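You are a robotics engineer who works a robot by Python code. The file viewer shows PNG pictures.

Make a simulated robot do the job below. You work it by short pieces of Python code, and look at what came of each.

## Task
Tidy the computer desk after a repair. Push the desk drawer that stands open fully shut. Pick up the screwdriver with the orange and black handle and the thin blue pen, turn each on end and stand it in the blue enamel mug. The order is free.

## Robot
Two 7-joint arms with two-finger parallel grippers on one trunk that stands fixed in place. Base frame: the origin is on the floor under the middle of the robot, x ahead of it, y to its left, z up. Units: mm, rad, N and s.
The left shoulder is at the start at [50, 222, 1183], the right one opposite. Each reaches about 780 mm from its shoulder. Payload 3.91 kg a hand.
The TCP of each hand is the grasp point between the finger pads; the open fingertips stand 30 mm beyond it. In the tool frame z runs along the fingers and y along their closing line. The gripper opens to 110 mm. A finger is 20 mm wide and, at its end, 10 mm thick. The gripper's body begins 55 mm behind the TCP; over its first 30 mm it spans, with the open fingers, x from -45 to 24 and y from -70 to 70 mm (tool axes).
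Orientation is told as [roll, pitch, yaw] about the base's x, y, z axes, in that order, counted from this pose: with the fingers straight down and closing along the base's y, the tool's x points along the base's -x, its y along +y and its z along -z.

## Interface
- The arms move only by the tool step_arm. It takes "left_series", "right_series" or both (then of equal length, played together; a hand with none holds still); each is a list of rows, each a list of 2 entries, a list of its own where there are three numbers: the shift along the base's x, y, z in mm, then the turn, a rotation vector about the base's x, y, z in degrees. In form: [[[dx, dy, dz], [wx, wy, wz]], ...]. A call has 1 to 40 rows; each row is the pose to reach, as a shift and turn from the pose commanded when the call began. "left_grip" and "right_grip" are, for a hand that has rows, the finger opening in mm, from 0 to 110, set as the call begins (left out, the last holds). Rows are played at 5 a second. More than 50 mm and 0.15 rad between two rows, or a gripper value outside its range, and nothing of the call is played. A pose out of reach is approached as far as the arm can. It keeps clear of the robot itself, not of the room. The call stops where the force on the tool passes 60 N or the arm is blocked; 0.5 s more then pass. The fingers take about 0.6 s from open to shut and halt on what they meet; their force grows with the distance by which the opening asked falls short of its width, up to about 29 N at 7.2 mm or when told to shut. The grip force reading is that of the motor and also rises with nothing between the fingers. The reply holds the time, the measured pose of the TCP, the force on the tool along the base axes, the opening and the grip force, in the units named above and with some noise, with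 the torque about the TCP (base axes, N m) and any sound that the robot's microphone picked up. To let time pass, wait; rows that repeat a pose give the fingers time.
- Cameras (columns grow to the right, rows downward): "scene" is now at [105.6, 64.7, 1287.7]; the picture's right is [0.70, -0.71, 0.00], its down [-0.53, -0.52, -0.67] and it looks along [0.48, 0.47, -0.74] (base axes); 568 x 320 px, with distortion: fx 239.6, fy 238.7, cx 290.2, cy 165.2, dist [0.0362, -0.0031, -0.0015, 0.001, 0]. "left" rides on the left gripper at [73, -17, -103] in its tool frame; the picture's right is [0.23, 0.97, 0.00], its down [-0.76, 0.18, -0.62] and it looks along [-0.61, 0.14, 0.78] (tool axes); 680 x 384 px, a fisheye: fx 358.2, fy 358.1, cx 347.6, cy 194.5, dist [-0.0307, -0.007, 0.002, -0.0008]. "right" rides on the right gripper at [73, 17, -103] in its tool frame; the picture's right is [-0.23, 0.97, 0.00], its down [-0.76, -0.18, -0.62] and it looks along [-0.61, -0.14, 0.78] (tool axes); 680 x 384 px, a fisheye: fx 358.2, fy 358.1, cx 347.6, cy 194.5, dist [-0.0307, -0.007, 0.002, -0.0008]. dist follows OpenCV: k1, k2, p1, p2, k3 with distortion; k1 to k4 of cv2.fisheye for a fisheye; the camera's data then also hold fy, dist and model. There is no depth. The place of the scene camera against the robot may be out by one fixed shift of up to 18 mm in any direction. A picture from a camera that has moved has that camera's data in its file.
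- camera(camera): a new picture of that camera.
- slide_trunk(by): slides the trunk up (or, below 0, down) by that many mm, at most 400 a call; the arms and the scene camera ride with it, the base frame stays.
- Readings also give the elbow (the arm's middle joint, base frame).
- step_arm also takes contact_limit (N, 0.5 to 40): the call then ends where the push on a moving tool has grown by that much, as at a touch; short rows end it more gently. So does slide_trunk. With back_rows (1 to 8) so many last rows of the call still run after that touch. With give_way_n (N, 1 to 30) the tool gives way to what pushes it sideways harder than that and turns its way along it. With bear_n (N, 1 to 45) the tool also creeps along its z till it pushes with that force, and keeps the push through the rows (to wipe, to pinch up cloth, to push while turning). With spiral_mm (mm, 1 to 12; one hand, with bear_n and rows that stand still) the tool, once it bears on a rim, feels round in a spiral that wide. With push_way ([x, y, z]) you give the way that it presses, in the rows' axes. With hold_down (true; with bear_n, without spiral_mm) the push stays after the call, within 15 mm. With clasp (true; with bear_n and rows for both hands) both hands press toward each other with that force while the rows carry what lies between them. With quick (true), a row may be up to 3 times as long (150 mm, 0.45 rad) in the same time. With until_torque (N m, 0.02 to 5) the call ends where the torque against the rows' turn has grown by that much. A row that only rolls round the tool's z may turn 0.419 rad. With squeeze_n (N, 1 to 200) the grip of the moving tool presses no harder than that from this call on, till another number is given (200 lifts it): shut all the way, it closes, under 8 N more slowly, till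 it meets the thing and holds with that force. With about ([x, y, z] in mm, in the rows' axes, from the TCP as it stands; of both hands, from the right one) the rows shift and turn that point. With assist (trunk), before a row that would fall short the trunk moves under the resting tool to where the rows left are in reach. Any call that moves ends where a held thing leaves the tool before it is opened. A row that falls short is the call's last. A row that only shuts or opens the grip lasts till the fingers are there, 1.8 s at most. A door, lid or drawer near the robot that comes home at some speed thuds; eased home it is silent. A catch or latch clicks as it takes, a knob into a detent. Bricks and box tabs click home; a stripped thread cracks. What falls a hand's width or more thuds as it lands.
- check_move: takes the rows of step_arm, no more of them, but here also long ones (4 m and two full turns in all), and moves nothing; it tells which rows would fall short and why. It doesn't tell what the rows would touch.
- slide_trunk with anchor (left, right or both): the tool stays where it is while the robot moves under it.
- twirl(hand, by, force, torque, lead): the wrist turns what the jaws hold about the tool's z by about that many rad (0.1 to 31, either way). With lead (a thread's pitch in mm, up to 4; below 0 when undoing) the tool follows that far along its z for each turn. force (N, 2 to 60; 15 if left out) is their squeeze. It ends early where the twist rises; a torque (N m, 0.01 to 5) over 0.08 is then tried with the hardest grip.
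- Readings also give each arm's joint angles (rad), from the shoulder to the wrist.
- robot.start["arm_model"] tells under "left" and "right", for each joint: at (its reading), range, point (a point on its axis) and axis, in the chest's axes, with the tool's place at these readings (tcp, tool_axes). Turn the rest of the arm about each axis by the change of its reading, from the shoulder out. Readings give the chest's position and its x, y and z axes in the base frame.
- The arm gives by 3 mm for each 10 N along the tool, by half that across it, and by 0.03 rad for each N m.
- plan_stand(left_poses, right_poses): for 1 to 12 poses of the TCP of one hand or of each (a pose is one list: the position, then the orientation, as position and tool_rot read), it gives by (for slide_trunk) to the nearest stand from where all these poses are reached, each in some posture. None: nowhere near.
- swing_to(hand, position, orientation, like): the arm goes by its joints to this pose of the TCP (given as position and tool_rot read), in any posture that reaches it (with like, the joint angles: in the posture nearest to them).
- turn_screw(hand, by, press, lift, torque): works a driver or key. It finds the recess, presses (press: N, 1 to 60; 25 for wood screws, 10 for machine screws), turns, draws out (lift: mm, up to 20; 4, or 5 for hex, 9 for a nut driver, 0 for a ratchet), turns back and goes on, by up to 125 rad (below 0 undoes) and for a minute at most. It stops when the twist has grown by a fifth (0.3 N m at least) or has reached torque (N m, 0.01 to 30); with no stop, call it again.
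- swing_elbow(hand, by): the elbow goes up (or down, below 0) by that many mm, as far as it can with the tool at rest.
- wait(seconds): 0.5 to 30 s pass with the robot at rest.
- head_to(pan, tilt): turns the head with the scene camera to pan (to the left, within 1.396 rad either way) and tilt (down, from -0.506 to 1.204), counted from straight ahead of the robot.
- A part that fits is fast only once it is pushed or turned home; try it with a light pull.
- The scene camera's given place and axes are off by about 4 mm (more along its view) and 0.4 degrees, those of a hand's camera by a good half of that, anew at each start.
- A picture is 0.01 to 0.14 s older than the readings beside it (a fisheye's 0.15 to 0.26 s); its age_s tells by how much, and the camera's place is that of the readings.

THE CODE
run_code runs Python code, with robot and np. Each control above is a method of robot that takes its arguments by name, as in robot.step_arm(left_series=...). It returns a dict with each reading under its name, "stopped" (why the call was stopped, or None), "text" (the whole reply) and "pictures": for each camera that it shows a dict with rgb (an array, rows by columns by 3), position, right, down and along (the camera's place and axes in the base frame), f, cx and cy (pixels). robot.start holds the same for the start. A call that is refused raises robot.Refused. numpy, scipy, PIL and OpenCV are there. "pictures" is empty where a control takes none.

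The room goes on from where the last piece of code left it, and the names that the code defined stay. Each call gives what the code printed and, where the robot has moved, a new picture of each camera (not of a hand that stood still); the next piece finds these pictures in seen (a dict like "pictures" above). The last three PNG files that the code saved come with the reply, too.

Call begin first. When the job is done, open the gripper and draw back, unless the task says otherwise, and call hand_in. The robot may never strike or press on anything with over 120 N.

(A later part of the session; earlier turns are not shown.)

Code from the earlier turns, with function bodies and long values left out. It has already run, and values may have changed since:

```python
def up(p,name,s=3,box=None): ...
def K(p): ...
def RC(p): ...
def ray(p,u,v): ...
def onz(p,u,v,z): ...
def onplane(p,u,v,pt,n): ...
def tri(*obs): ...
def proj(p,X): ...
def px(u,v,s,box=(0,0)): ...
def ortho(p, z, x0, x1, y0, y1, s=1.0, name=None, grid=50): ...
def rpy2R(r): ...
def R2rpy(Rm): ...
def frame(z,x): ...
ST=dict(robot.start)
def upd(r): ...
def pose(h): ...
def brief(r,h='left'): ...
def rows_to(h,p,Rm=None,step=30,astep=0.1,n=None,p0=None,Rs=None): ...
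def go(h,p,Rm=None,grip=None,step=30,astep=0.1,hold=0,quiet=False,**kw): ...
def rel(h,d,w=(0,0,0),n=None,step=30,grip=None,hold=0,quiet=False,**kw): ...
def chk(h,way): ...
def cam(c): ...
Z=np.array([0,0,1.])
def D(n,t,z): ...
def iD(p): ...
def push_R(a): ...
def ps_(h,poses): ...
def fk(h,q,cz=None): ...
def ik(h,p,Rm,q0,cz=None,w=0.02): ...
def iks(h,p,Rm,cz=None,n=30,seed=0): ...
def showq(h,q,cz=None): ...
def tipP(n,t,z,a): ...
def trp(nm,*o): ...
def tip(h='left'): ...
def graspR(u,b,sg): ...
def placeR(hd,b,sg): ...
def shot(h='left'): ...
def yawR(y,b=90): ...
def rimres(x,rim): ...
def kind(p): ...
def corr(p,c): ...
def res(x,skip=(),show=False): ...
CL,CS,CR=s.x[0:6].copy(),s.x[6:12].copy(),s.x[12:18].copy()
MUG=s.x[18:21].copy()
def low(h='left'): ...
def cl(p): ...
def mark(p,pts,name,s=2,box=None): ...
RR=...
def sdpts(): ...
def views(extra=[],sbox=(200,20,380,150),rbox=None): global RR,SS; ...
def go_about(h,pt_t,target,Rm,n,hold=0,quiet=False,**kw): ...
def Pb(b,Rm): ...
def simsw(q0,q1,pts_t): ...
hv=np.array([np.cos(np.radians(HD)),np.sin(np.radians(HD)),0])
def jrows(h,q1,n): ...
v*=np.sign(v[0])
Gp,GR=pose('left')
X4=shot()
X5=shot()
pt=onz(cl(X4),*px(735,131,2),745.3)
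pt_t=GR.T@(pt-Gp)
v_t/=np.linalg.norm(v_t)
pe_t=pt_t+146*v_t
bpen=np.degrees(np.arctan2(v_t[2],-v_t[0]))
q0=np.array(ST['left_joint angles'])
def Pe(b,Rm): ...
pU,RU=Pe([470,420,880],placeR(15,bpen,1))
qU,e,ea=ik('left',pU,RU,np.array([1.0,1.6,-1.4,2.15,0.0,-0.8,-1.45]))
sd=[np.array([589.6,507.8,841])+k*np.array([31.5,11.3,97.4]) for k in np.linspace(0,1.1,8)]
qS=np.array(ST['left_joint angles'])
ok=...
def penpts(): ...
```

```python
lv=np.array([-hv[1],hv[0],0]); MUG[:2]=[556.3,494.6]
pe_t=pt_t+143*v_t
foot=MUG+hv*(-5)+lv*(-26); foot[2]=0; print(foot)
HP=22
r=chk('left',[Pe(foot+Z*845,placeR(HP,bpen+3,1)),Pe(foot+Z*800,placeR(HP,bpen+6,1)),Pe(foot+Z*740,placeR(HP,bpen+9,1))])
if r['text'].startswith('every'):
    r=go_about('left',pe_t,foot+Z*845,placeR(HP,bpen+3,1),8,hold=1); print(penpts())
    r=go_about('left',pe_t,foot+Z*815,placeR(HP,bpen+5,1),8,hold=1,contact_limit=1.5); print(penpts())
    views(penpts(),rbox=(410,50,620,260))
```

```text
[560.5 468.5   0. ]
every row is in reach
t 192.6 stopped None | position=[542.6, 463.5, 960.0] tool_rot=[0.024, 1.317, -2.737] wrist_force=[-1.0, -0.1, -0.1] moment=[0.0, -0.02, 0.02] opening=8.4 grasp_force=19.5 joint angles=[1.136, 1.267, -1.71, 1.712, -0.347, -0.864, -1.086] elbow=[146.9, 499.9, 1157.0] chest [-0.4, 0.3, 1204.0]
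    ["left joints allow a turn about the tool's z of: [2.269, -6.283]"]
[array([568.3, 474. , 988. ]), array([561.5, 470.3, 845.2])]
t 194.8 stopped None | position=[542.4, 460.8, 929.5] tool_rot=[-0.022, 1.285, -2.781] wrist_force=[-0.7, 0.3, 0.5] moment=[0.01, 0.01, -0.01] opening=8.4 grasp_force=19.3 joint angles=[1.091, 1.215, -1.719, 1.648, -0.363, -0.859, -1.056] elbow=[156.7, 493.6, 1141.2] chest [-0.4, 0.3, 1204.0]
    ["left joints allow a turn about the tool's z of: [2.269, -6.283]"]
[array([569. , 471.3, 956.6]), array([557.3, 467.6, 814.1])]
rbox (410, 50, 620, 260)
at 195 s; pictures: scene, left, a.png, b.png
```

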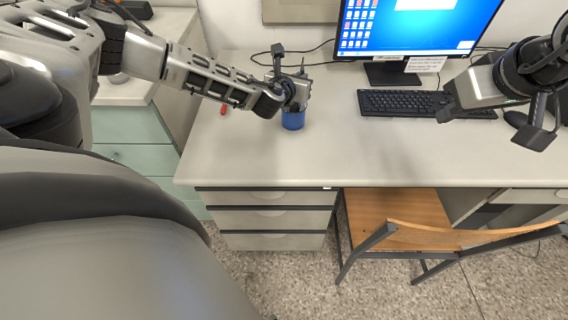

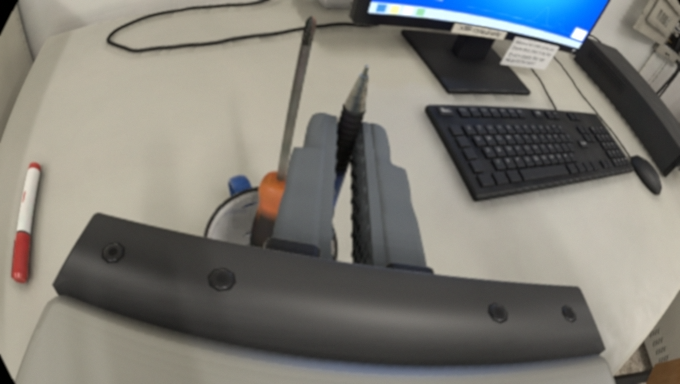

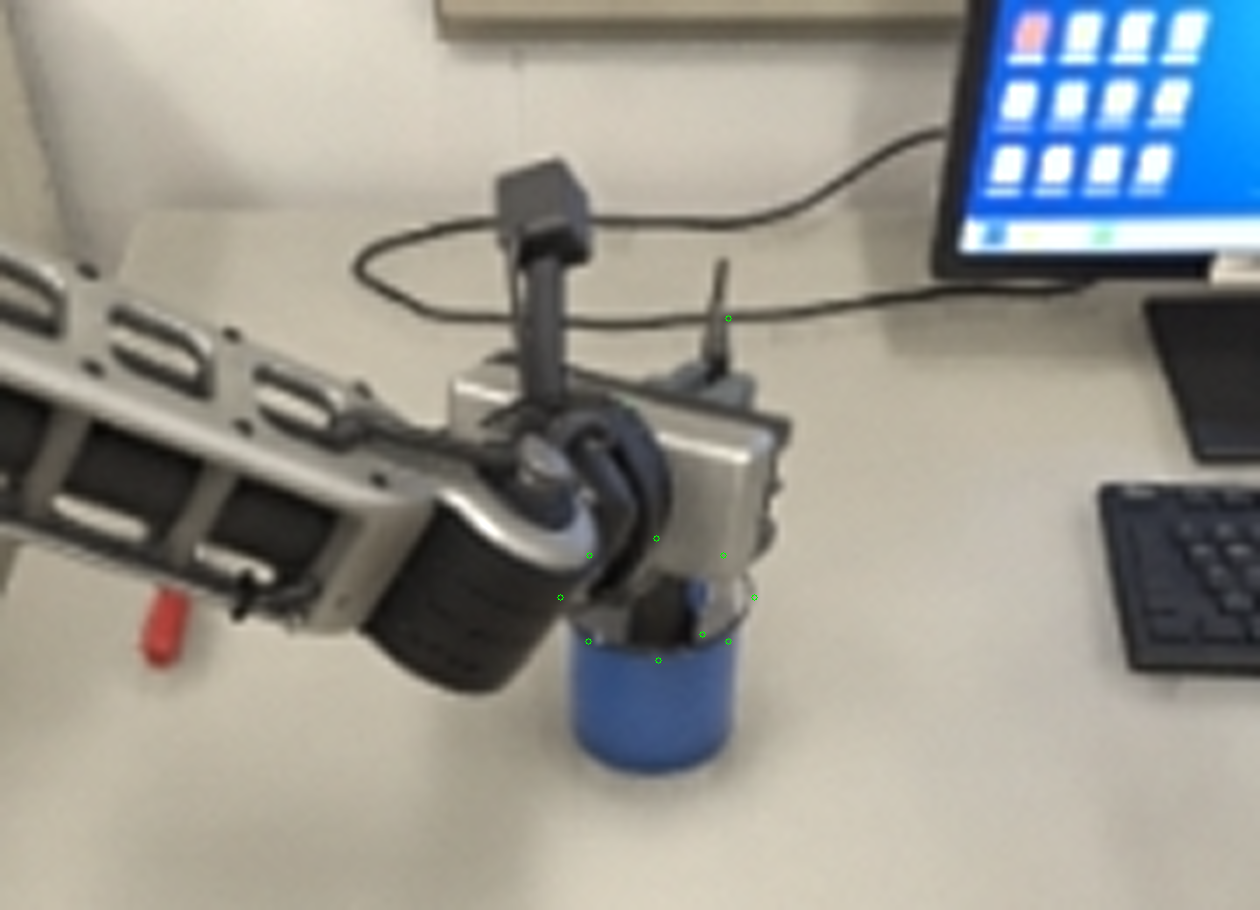

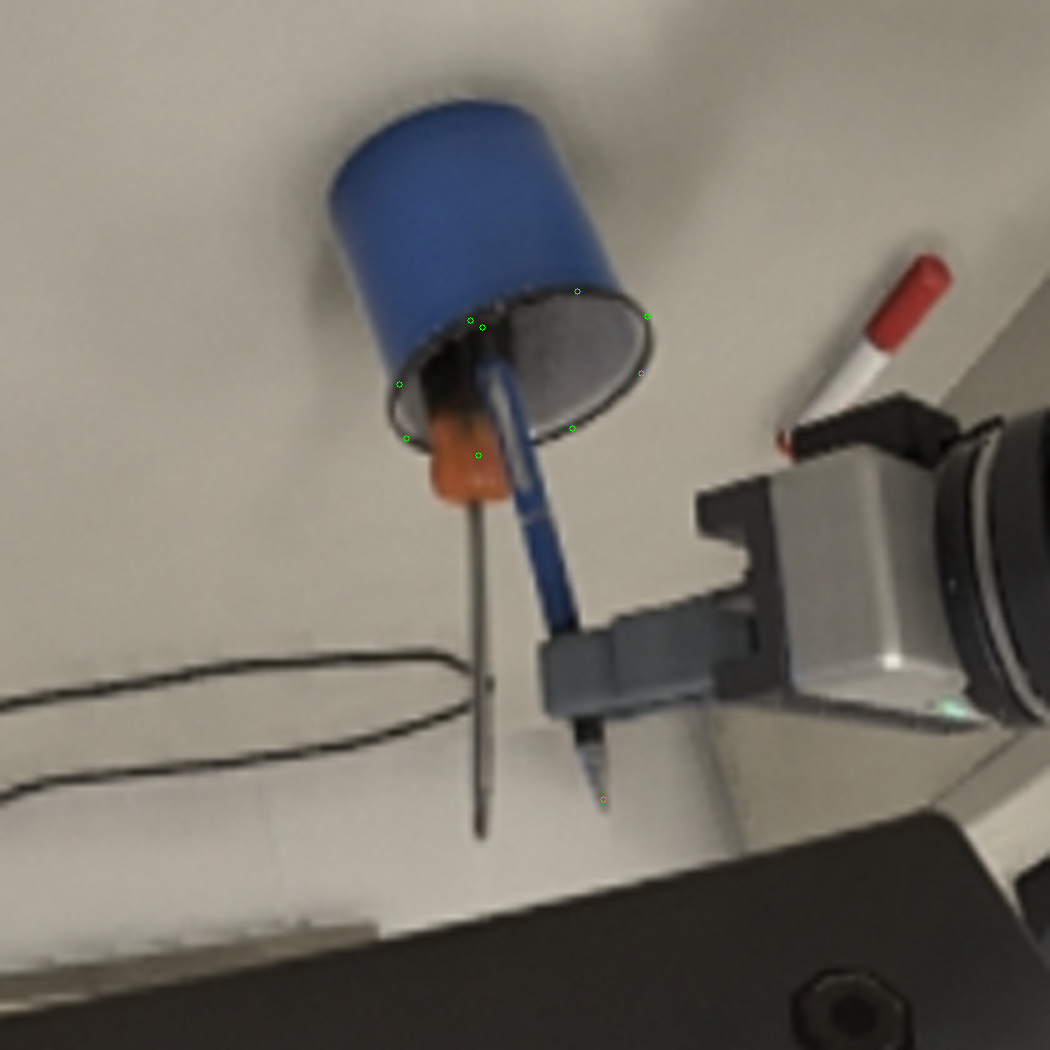

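```python
r=go_about('left',pe_t,foot+Z*768,placeR(HP,bpen+9,1),14,hold=1,contact_limit=1.5); print(penpts())
if not r['stopped']:
    e=foot-penpts()[1]; r=rel('left',(e[0],e[1],-8),n=4,hold=1,contact_limit=1.5); print(penpts())
if not r['stopped']:
    r=rel('left',(0,0,-26),n=30,contact_limit=1.2); print(penpts())
views(penpts(),rbox=(410,50,620,260))
```

```text
t 198.5 stopped None | position=[554.0, 466.0, 883.6] tool_rot=[0.016, 1.217, -2.743] wrist_force=[0.2, -0.2, 0.5] moment=[0.01, -0.01, 0.01] opening=8.4 grasp_force=19.1 joint angles=[1.03, 1.115, -1.719, 1.475, -0.365, -0.78, -0.993] elbow=[175.6, 482.3, 1125.6] chest [0.7, 0.5, 1206.8]
    ["left joints allow a turn about the tool's z of: [2.443, -6.283]"]
[array([582.1, 477.5, 908.7]), array([562.1, 468.6, 767.3])]
t 199.8 stopped None | position=[553.3, 465.6, 876.8] tool_rot=[0.016, 1.217, -2.743] wrist_force=[-0.1, 0.2, 0.0] moment=[0.01, -0.02, -0.03] opening=8.4 grasp_force=19.4 joint angles=[1.014, 1.101, -1.717, 1.457, -0.382, -0.782, -0.972] elbow=[176.4, 477.0, 1120.2] chest [0.7, 0.4, 1206.8]
    ["left joints allow a turn about the tool's z of: [2.443, -6.283]"]
[array([581.4, 477.1, 901.9]), array([561.4, 468.2, 760.5])]
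t 204.8 stopped stopped in row 22 (left hand): the force on the tool changed by as much as was asked; the commanded pose now lies on the row's line, as far along as the tool got | position=[554.2, 466.0, 858.6] tool_rot=[0.014, 1.218, -2.747] wrist_force=[0.7, 0.4, 0.6] moment=[0.04, -0.02, 0.0] opening=8.4 grasp_force=19.3 joint angles=[0.972, 1.065, -1.714, 1.396, -0.431, -0.775, -0.918] elbow=[179.8, 474.0, 1113.8] chest [0.7, 0.4, 1206.8]
    ["left joints allow a turn about the tool's z of: [2.443, -6.283]", "stopped in row 22 (left hand): the force on the tool changed by as much as was asked; the commanded pose now lies on the row's line, as far along as the tool got"]
[array([582.3, 477.4, 883.7]), array([562.4, 468.7, 742.4])]
rbox (410, 50, 620, 260)
at 205 s; pictures: scene, left, a.png, b.png
```

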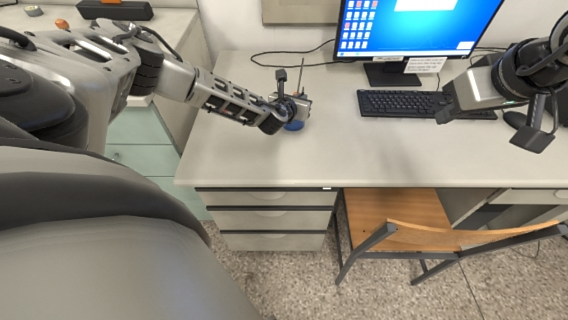

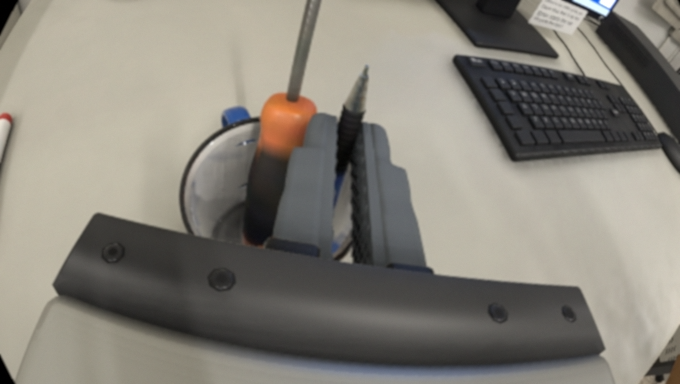

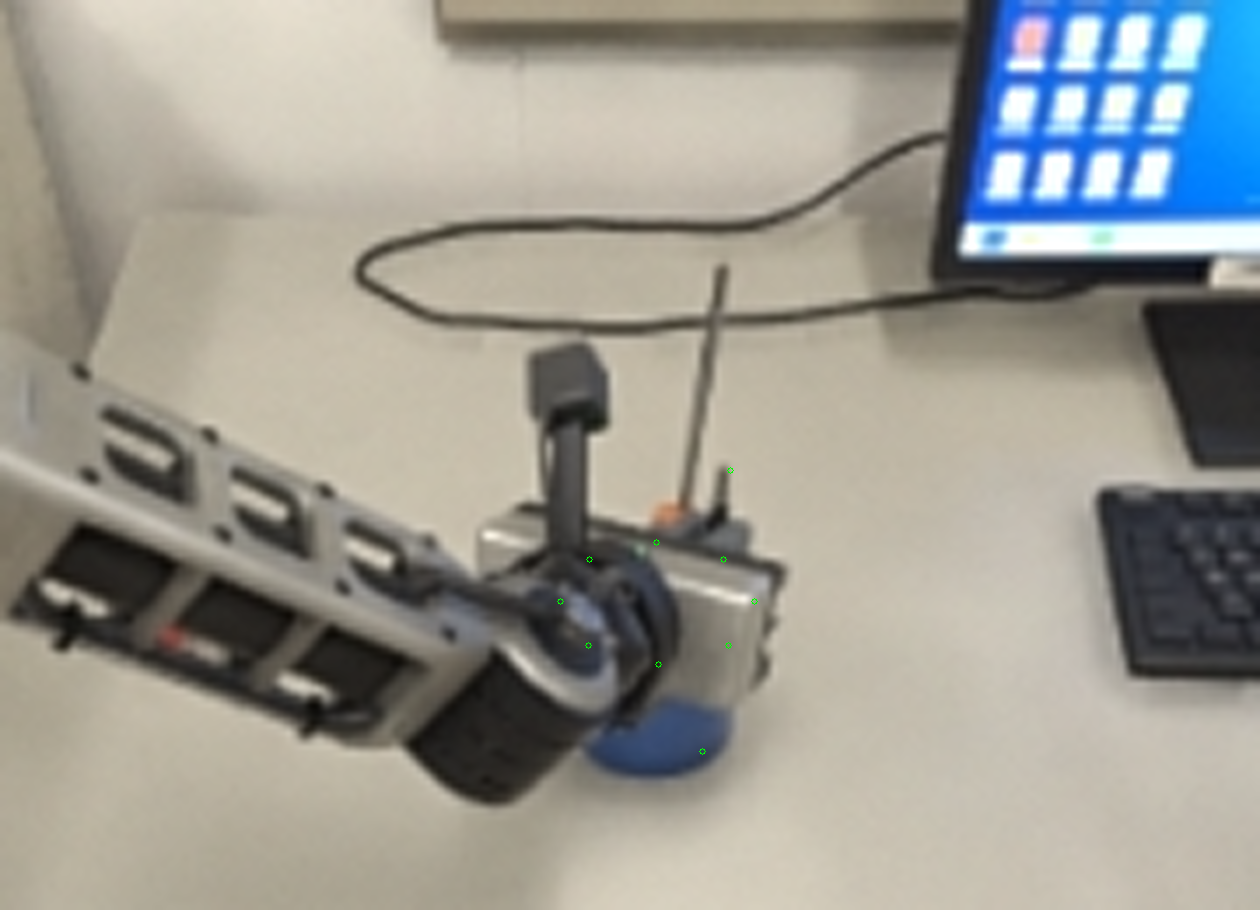

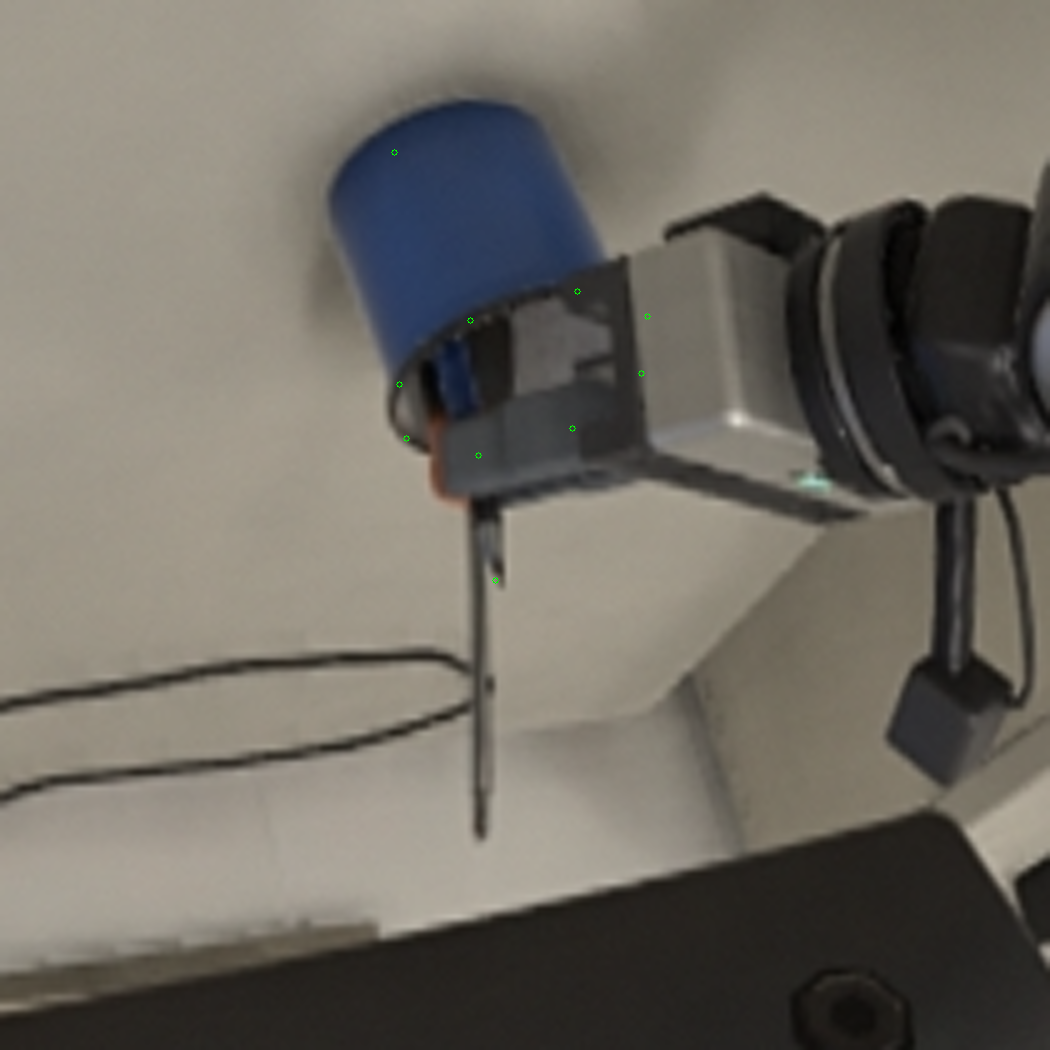

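```python
r=rel('left',(0,0,0),n=1,grip=15,hold=6)
r=upd(robot.wait(seconds=1)); Y0=shot(); views([],rbox=(410,50,620,260)); up(Y0,'c.png',2)
```

```text
t 207.0 stopped None | position=[554.2, 466.0, 858.7] tool_rot=[-0.01, 1.214, -2.764] wrist_force=[-0.1, -0.3, 0.3] mean force=[0.08, -0.21, 0.08] moment=[-0.02, 0.03, 0.01] opening=14.5 grasp_force=0.0 joint angles=[0.976, 1.065, -1.716, 1.398, -0.422, -0.777, -0.932] elbow=[182.2, 472.3, 1109.9] chest [0.7, 0.4, 1206.8]
    ["left joints allow a turn about the tool's z of: [2.443, -6.283]"]
rbox (410, 50, 620, 260)
at 209 s; pictures: scene, left, a.png, b.png, c.png
```

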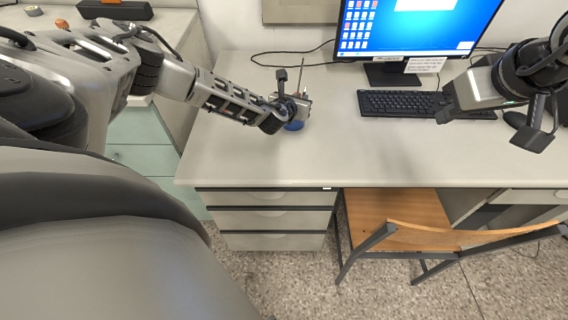

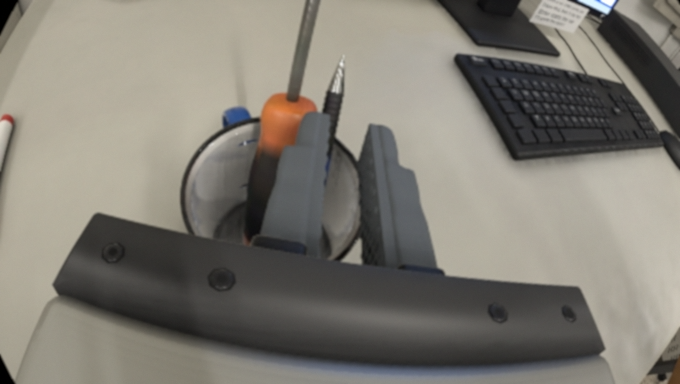

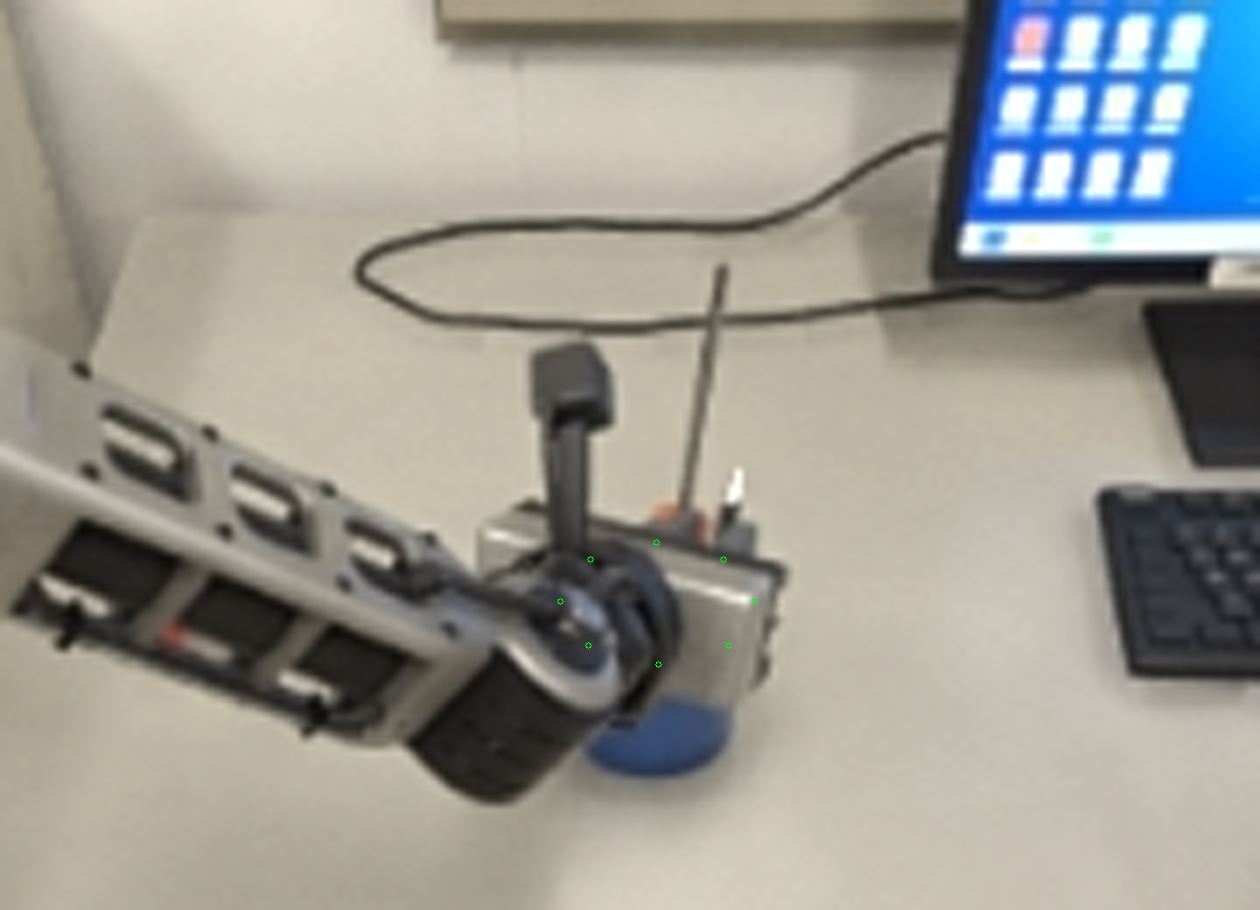

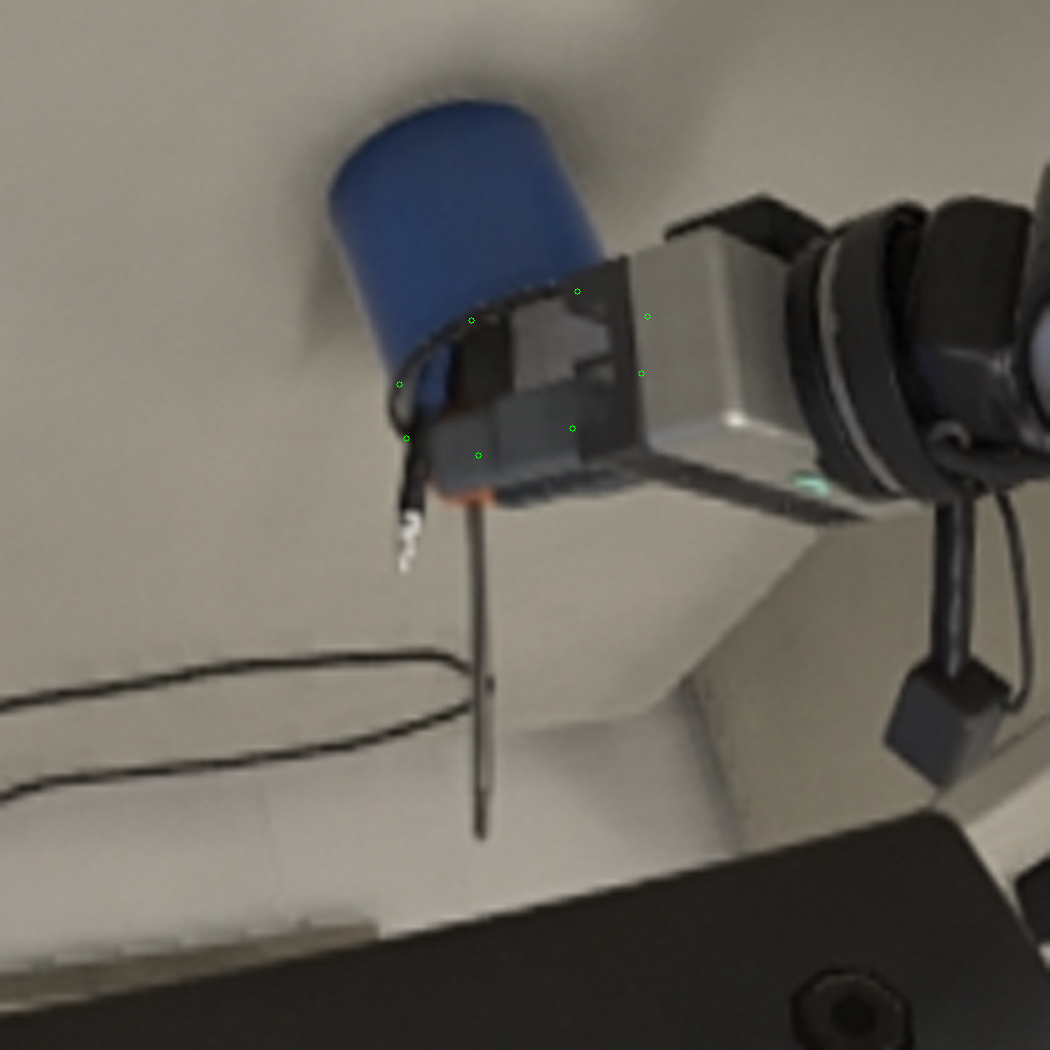

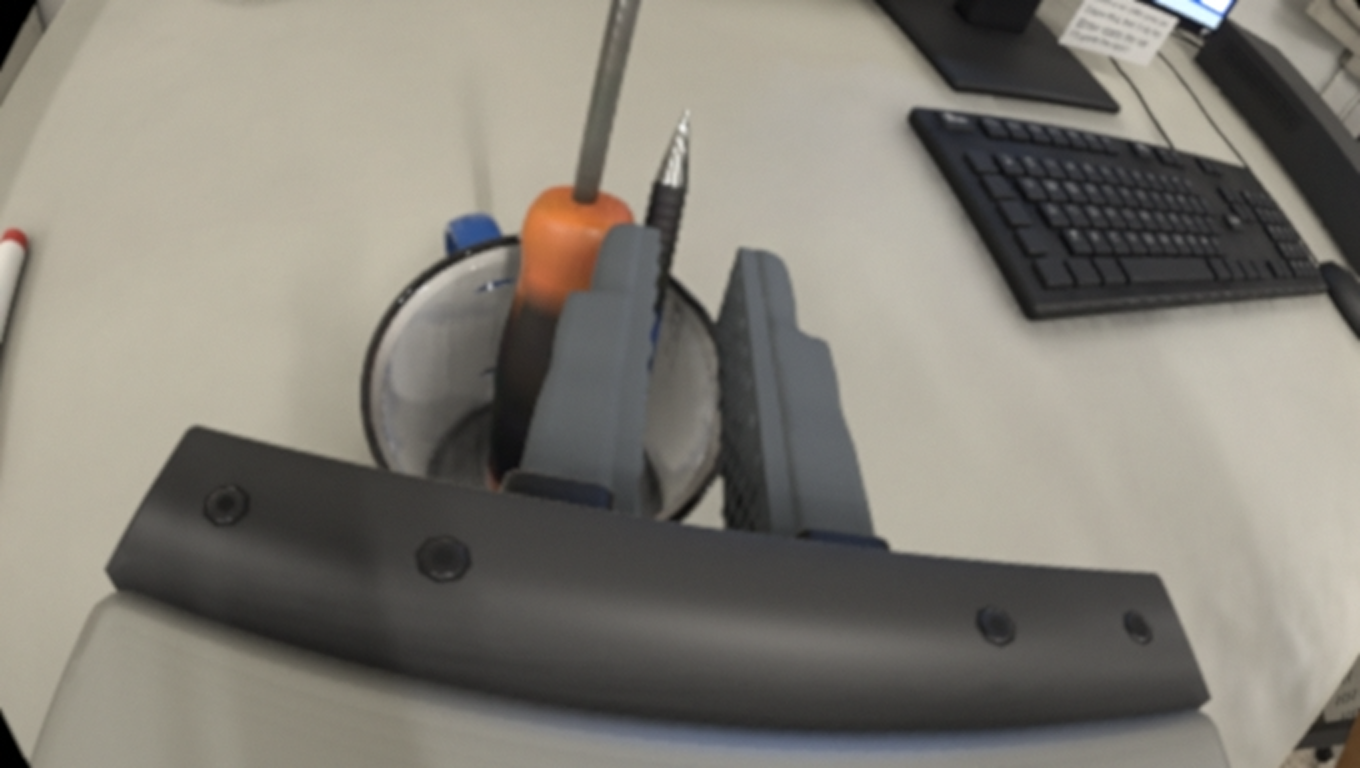

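```python
Rn=pose('left')[1]; tz=Rn[:,2]
r=rel('left',-tz*45+Z*15,n=9)
r=go('left',np.array([470,455,950.]),placeR(20,38,1),step=15,astep=0.06,grip=110,hold=1)
Y1=shot(); R1=cam('right')
r=upd(robot.wait(seconds=8)); print(r['text'].split('\n')[-1])
Y2=shot(); views([],rbox=(410,50,620,260)); 
a=Y1['rgb'][0:250,220:450]; b=Y2['rgb'][0:250,220:450]; up(np.concatenate([a,b],1),'c.png',3)
print(np.abs(R1['rgb'][60:230,460:560].astype(int)-RR['rgb'][60:230,460:560]).mean())
```

```text
t 211.3 stopped None | position=[513.2, 450.3, 890.2] tool_rot=[-0.01, 1.214, -2.764] wrist_force=[-0.2, -0.1, 0.2] moment=[0.03, 0.01, 0.02] opening=14.5 grasp_force=0.1 joint angles=[0.986, 1.213, -1.712, 1.681, -0.382, -0.895, -1.018] elbow=[152.7, 491.8, 1135.7] chest [0.7, 0.4, 1206.8]
    ["left joints allow a turn about the tool's z of: [2.269, -6.283]"]
t 212.9 stopped None | position=[471.4, 455.8, 949.3] tool_rot=[0.005, 0.91, -2.791] wrist_force=[-0.5, -1.3, 0.3] moment=[0.0, 0.0, 0.03] opening=109.6 grasp_force=0.2 joint angles=[1.213, 1.478, -1.681, 1.95, 0.318, -0.77, -1.632] elbow=[92.4, 517.2, 1188.1] chest [0.6, 0.4, 1206.8]
    ["left joints allow a turn about the tool's z of: [1.396, -4.712]"]
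head pan, tilt: [0.778, 0.899]
rbox (410, 50, 620, 260)
10.442607843137255
at 222 s; pictures: scene, left, a.png, b.png, c.png
```

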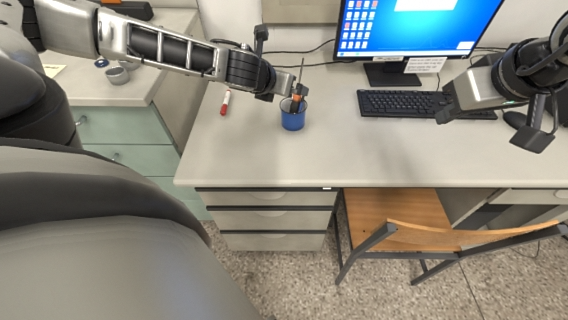

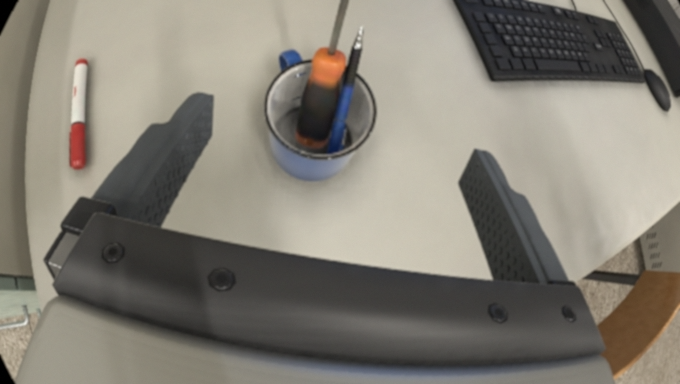

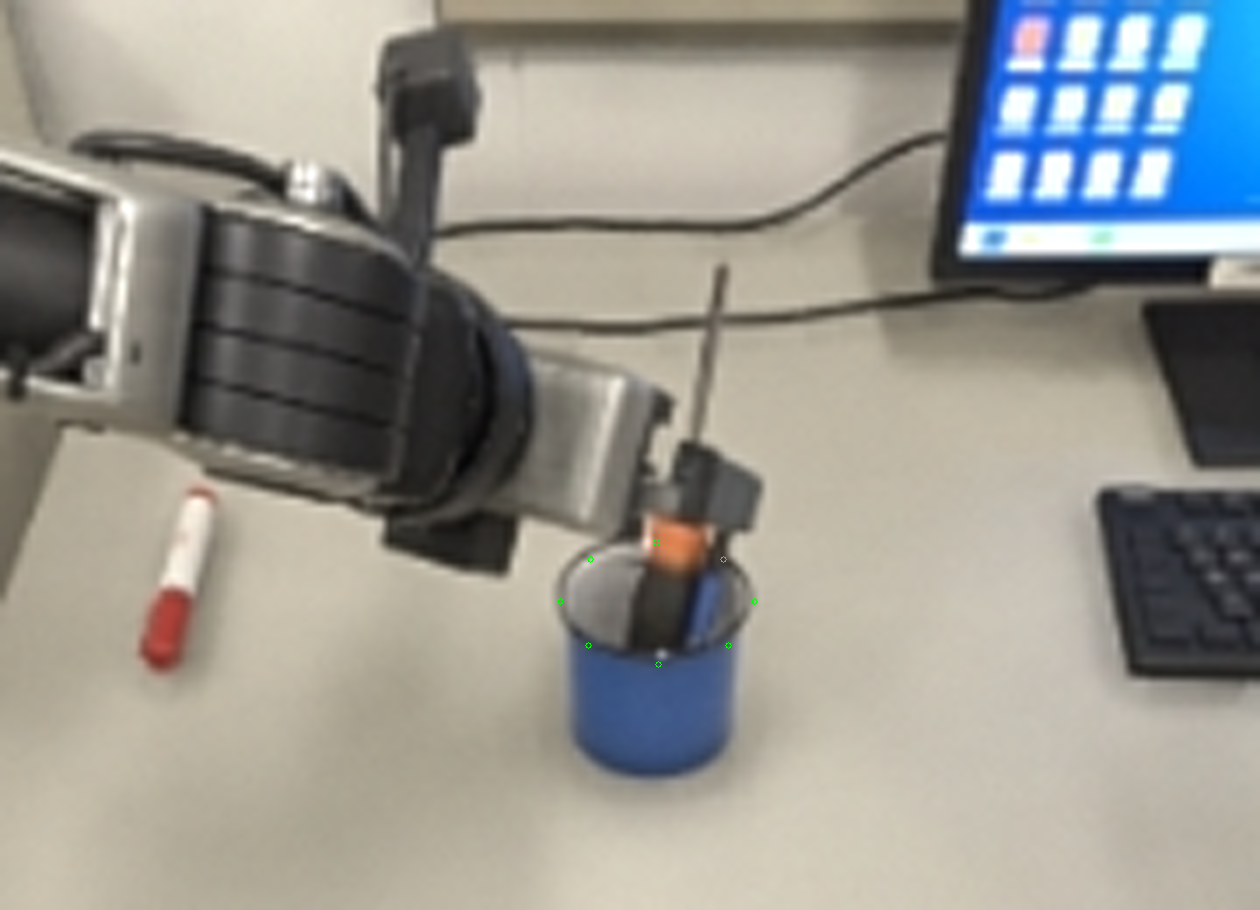

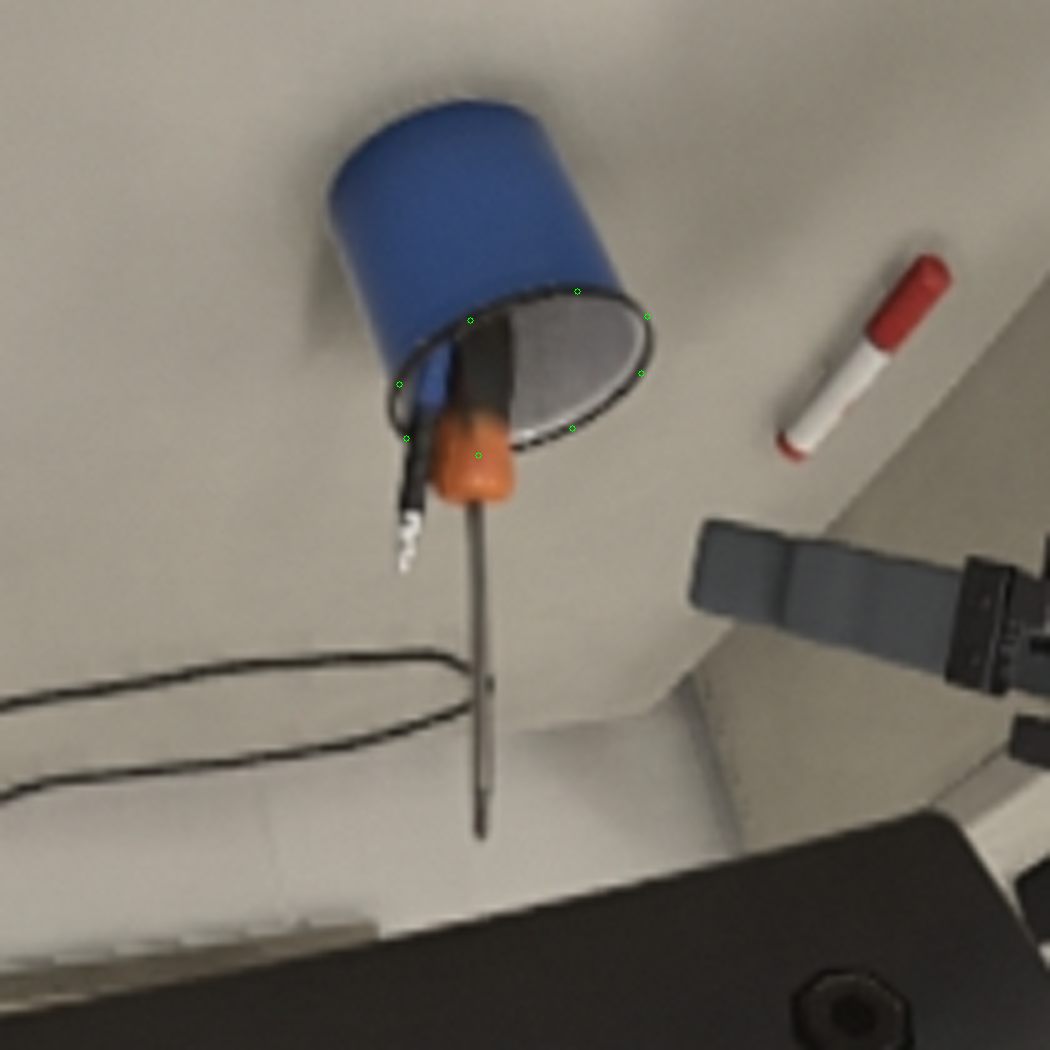

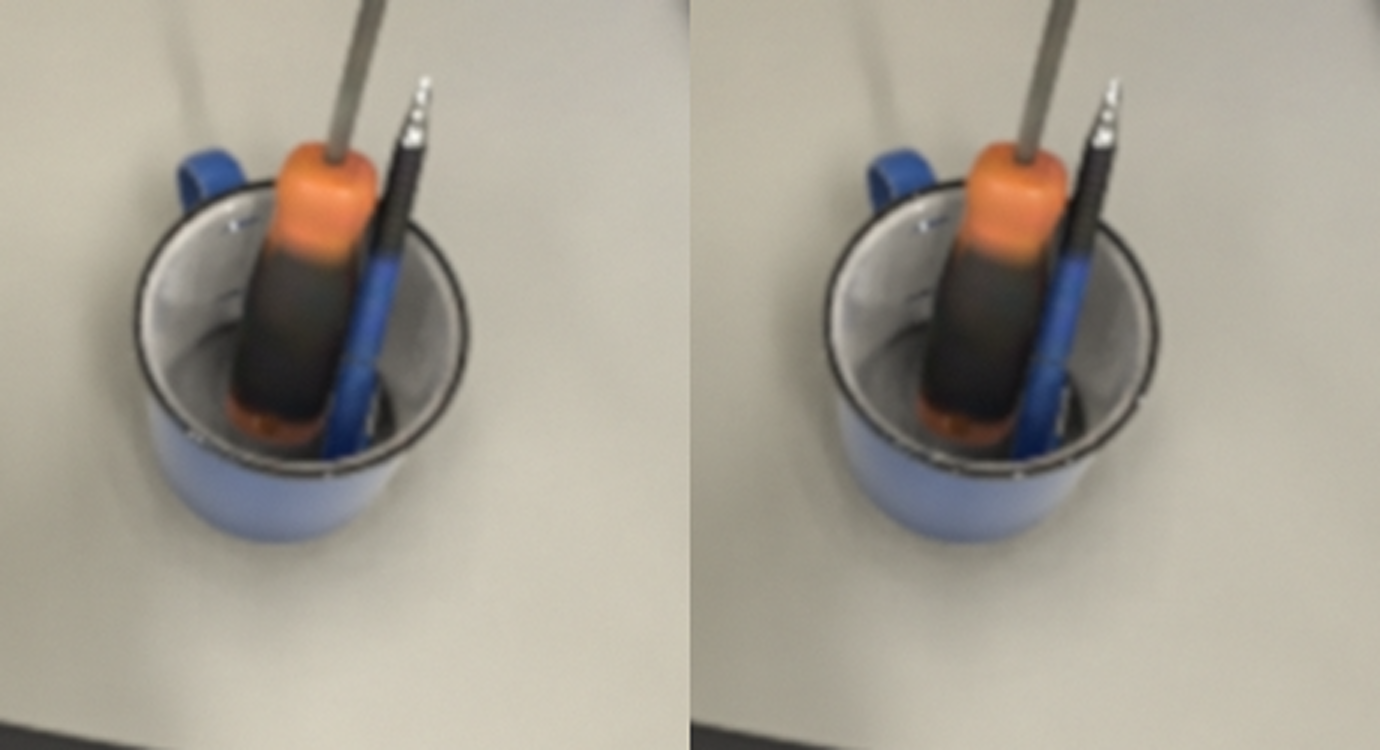

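```python
rb=(410,50); Rc_=corr(RR,CR)
a=trp('pen tip',(cl(Y2),*px(425,76,3,(220,0))),(Rc_,*px(404,572,5,rb))); b=trp('pen grip end',(cl(Y2),*px(387,258,3,(220,0))),(Rc_,*px(428,404,5,rb)))
d=(a-b)/np.linalg.norm(a-b); print('pen lean',np.degrees(np.arccos(d[2])),'foot',a-143*d)
pl=np.array([400,440,1080.]); 
if chk('left',[(pl,placeR(8,45,1))])['text'].startswith('every'): go('left',pl,placeR(8,45,1),step=25)
prr=np.array([380,-80,1130.])
if chk('right',[(prr,placeR(10,85,-1))])['text'].startswith('every'): go('right',prr,placeR(10,85,-1),grip=110,hold=2)
r=upd(robot.head_to(pan=0.1,tilt=0.85)); F0=cam('scene'); up(F0,'b.png',3)
r=upd(robot.head_to(pan=0.778,tilt=0.831)); r=upd(robot.wait(seconds=3)); F1=cam('scene'); up(F1,'a.png',3)
```

```text
pen tip [615.1 497.  860.5] [0.2 0.2] ntz [787.  -77.9 860.5]
pen grip end [586.  483.5 819.8] [0.1 0.1] ntz [756.7 -67.2 819.8]
pen lean 38.250800988328216 foot [534.9 459.7 748.2]
every row is in reach
t 224.4 stopped None | position=[399.1, 438.4, 1078.5] tool_rot=[-0.001, 0.777, -2.999] wrist_force=[0.8, -0.6, -0.4] moment=[0.02, 0.01, 0.01] opening=109.6 grasp_force=0.2 joint angles=[1.388, 1.827, -1.374, 2.236, 1.134, -0.922, -2.417] elbow=[-6.6, 517.0, 1218.1] chest [0.4, 0.4, 1203.6]
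    ["left joints allow a turn about the tool's z of: [0.524, -5.411]"]
every row is in reach
t 226.7 stopped None | position=[380.7, -77.2, 1130.0] tool_rot=[-0.002, -0.088, 0.175] wrist_force=[0.0, 0.1, 0.2] mean force=[-0.41, 0.08, 0.13] moment=[0.03, -0.02, -0.01] opening=110.2 grasp_force=0.0 joint angles=[1.916, 0.546, -1.564, 1.941, -1.311, 1.609, -1.913] elbow=[299.3, -359.4, 1292.0] chest [0.4, 0.4, 1203.3]
    ["right joints allow a turn about the tool's z of: [5.411, -1.047]"]
at 233 s; pictures: scene, right, left, b.png, a.png
```

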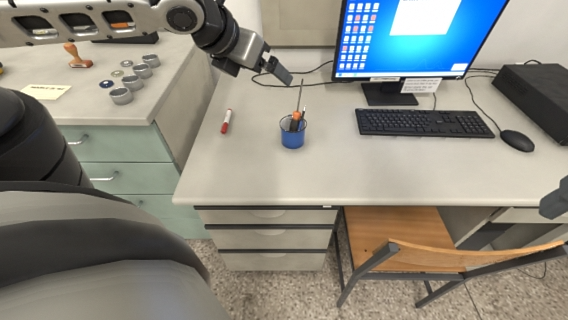

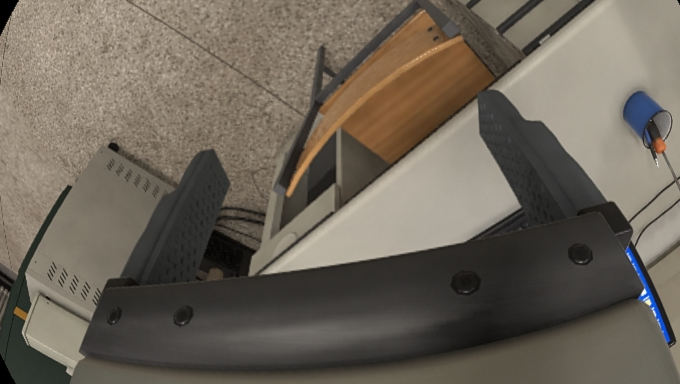

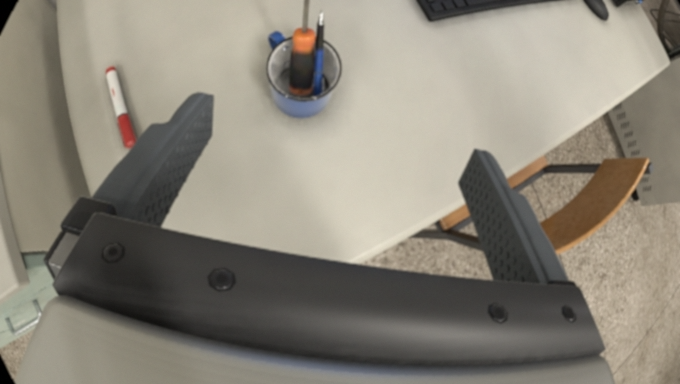

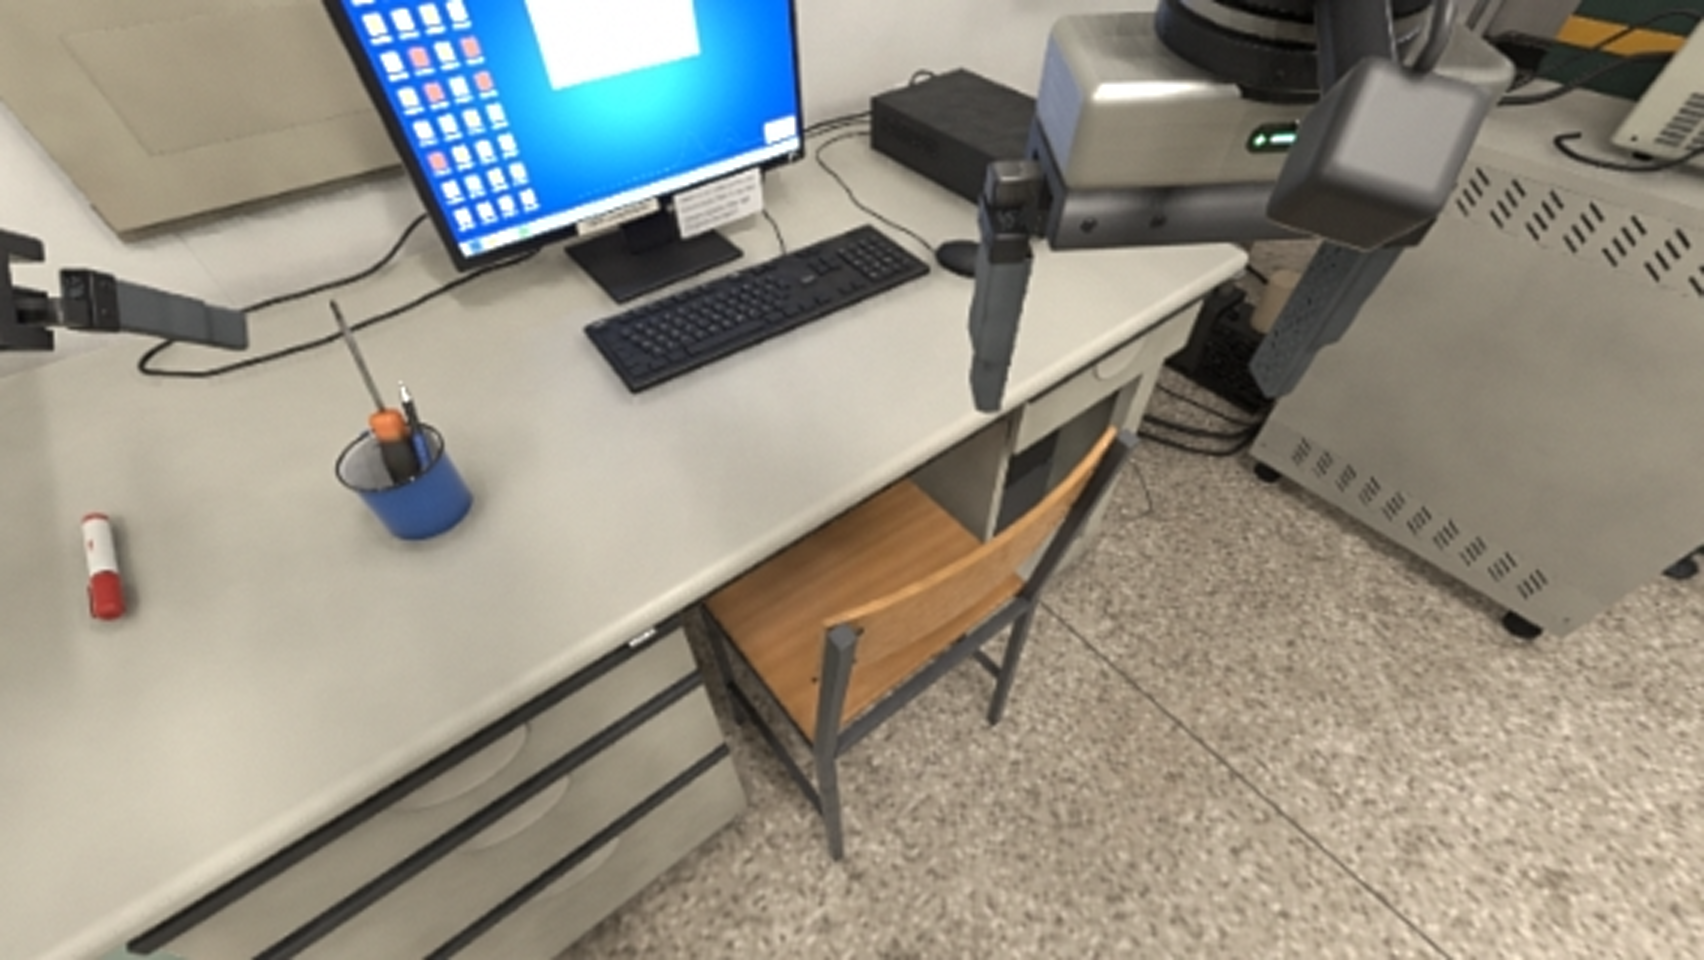

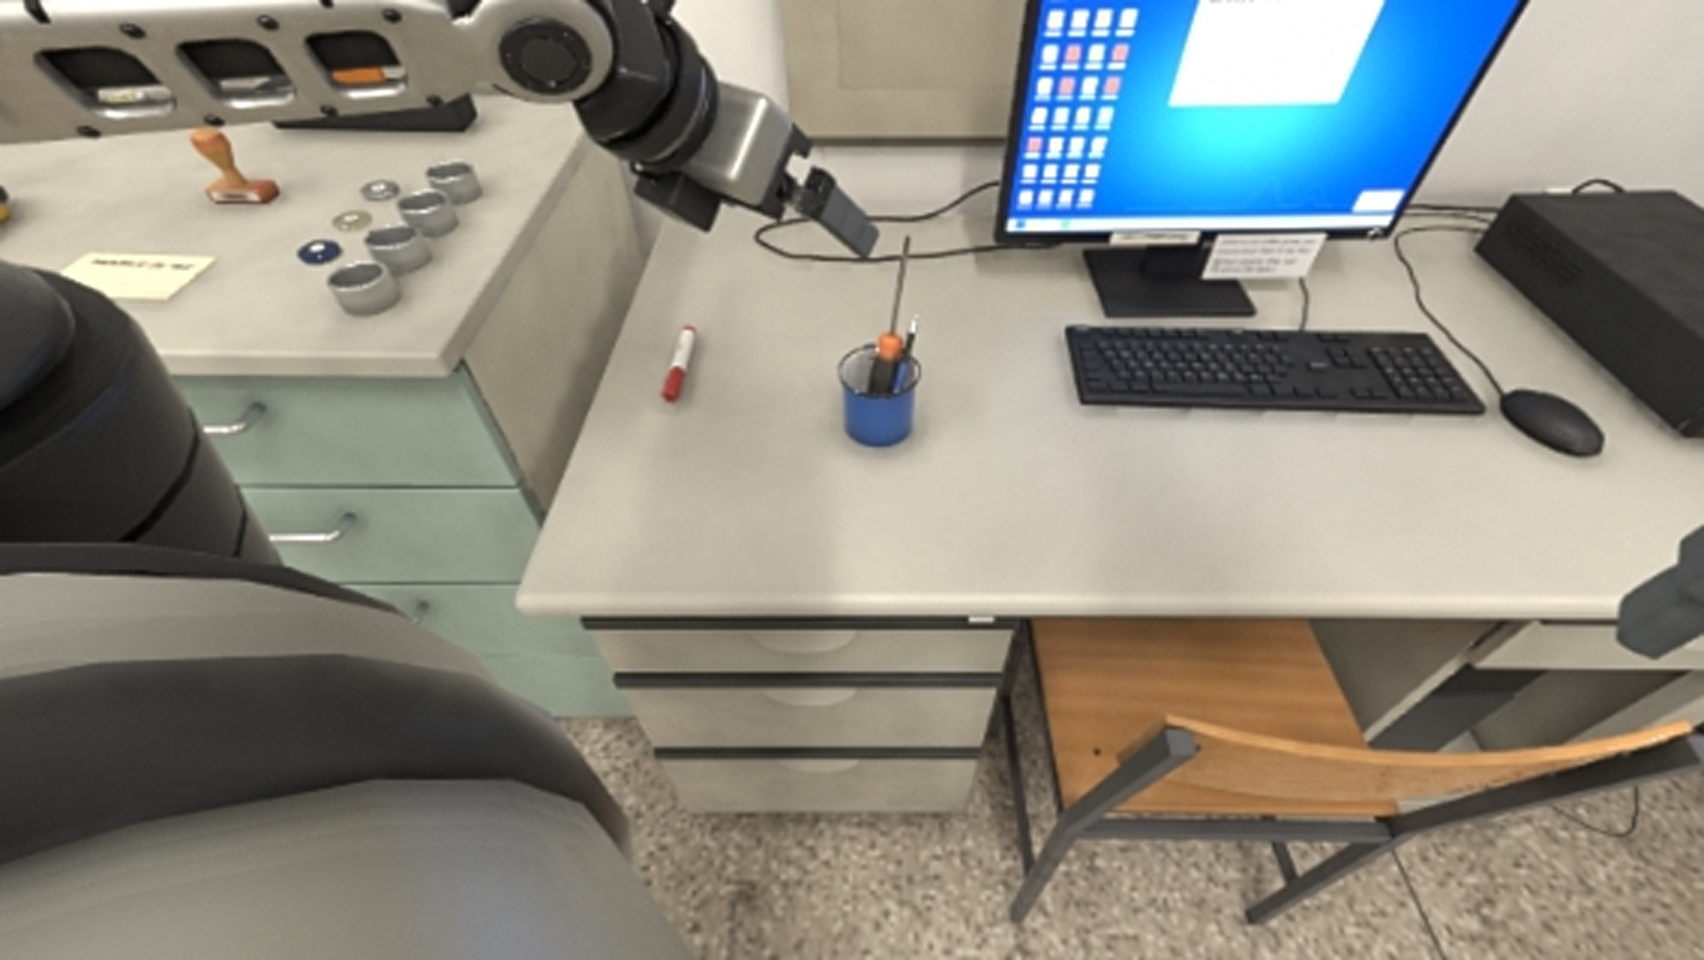

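Request:
hand_in()

```text
Handed in.
```

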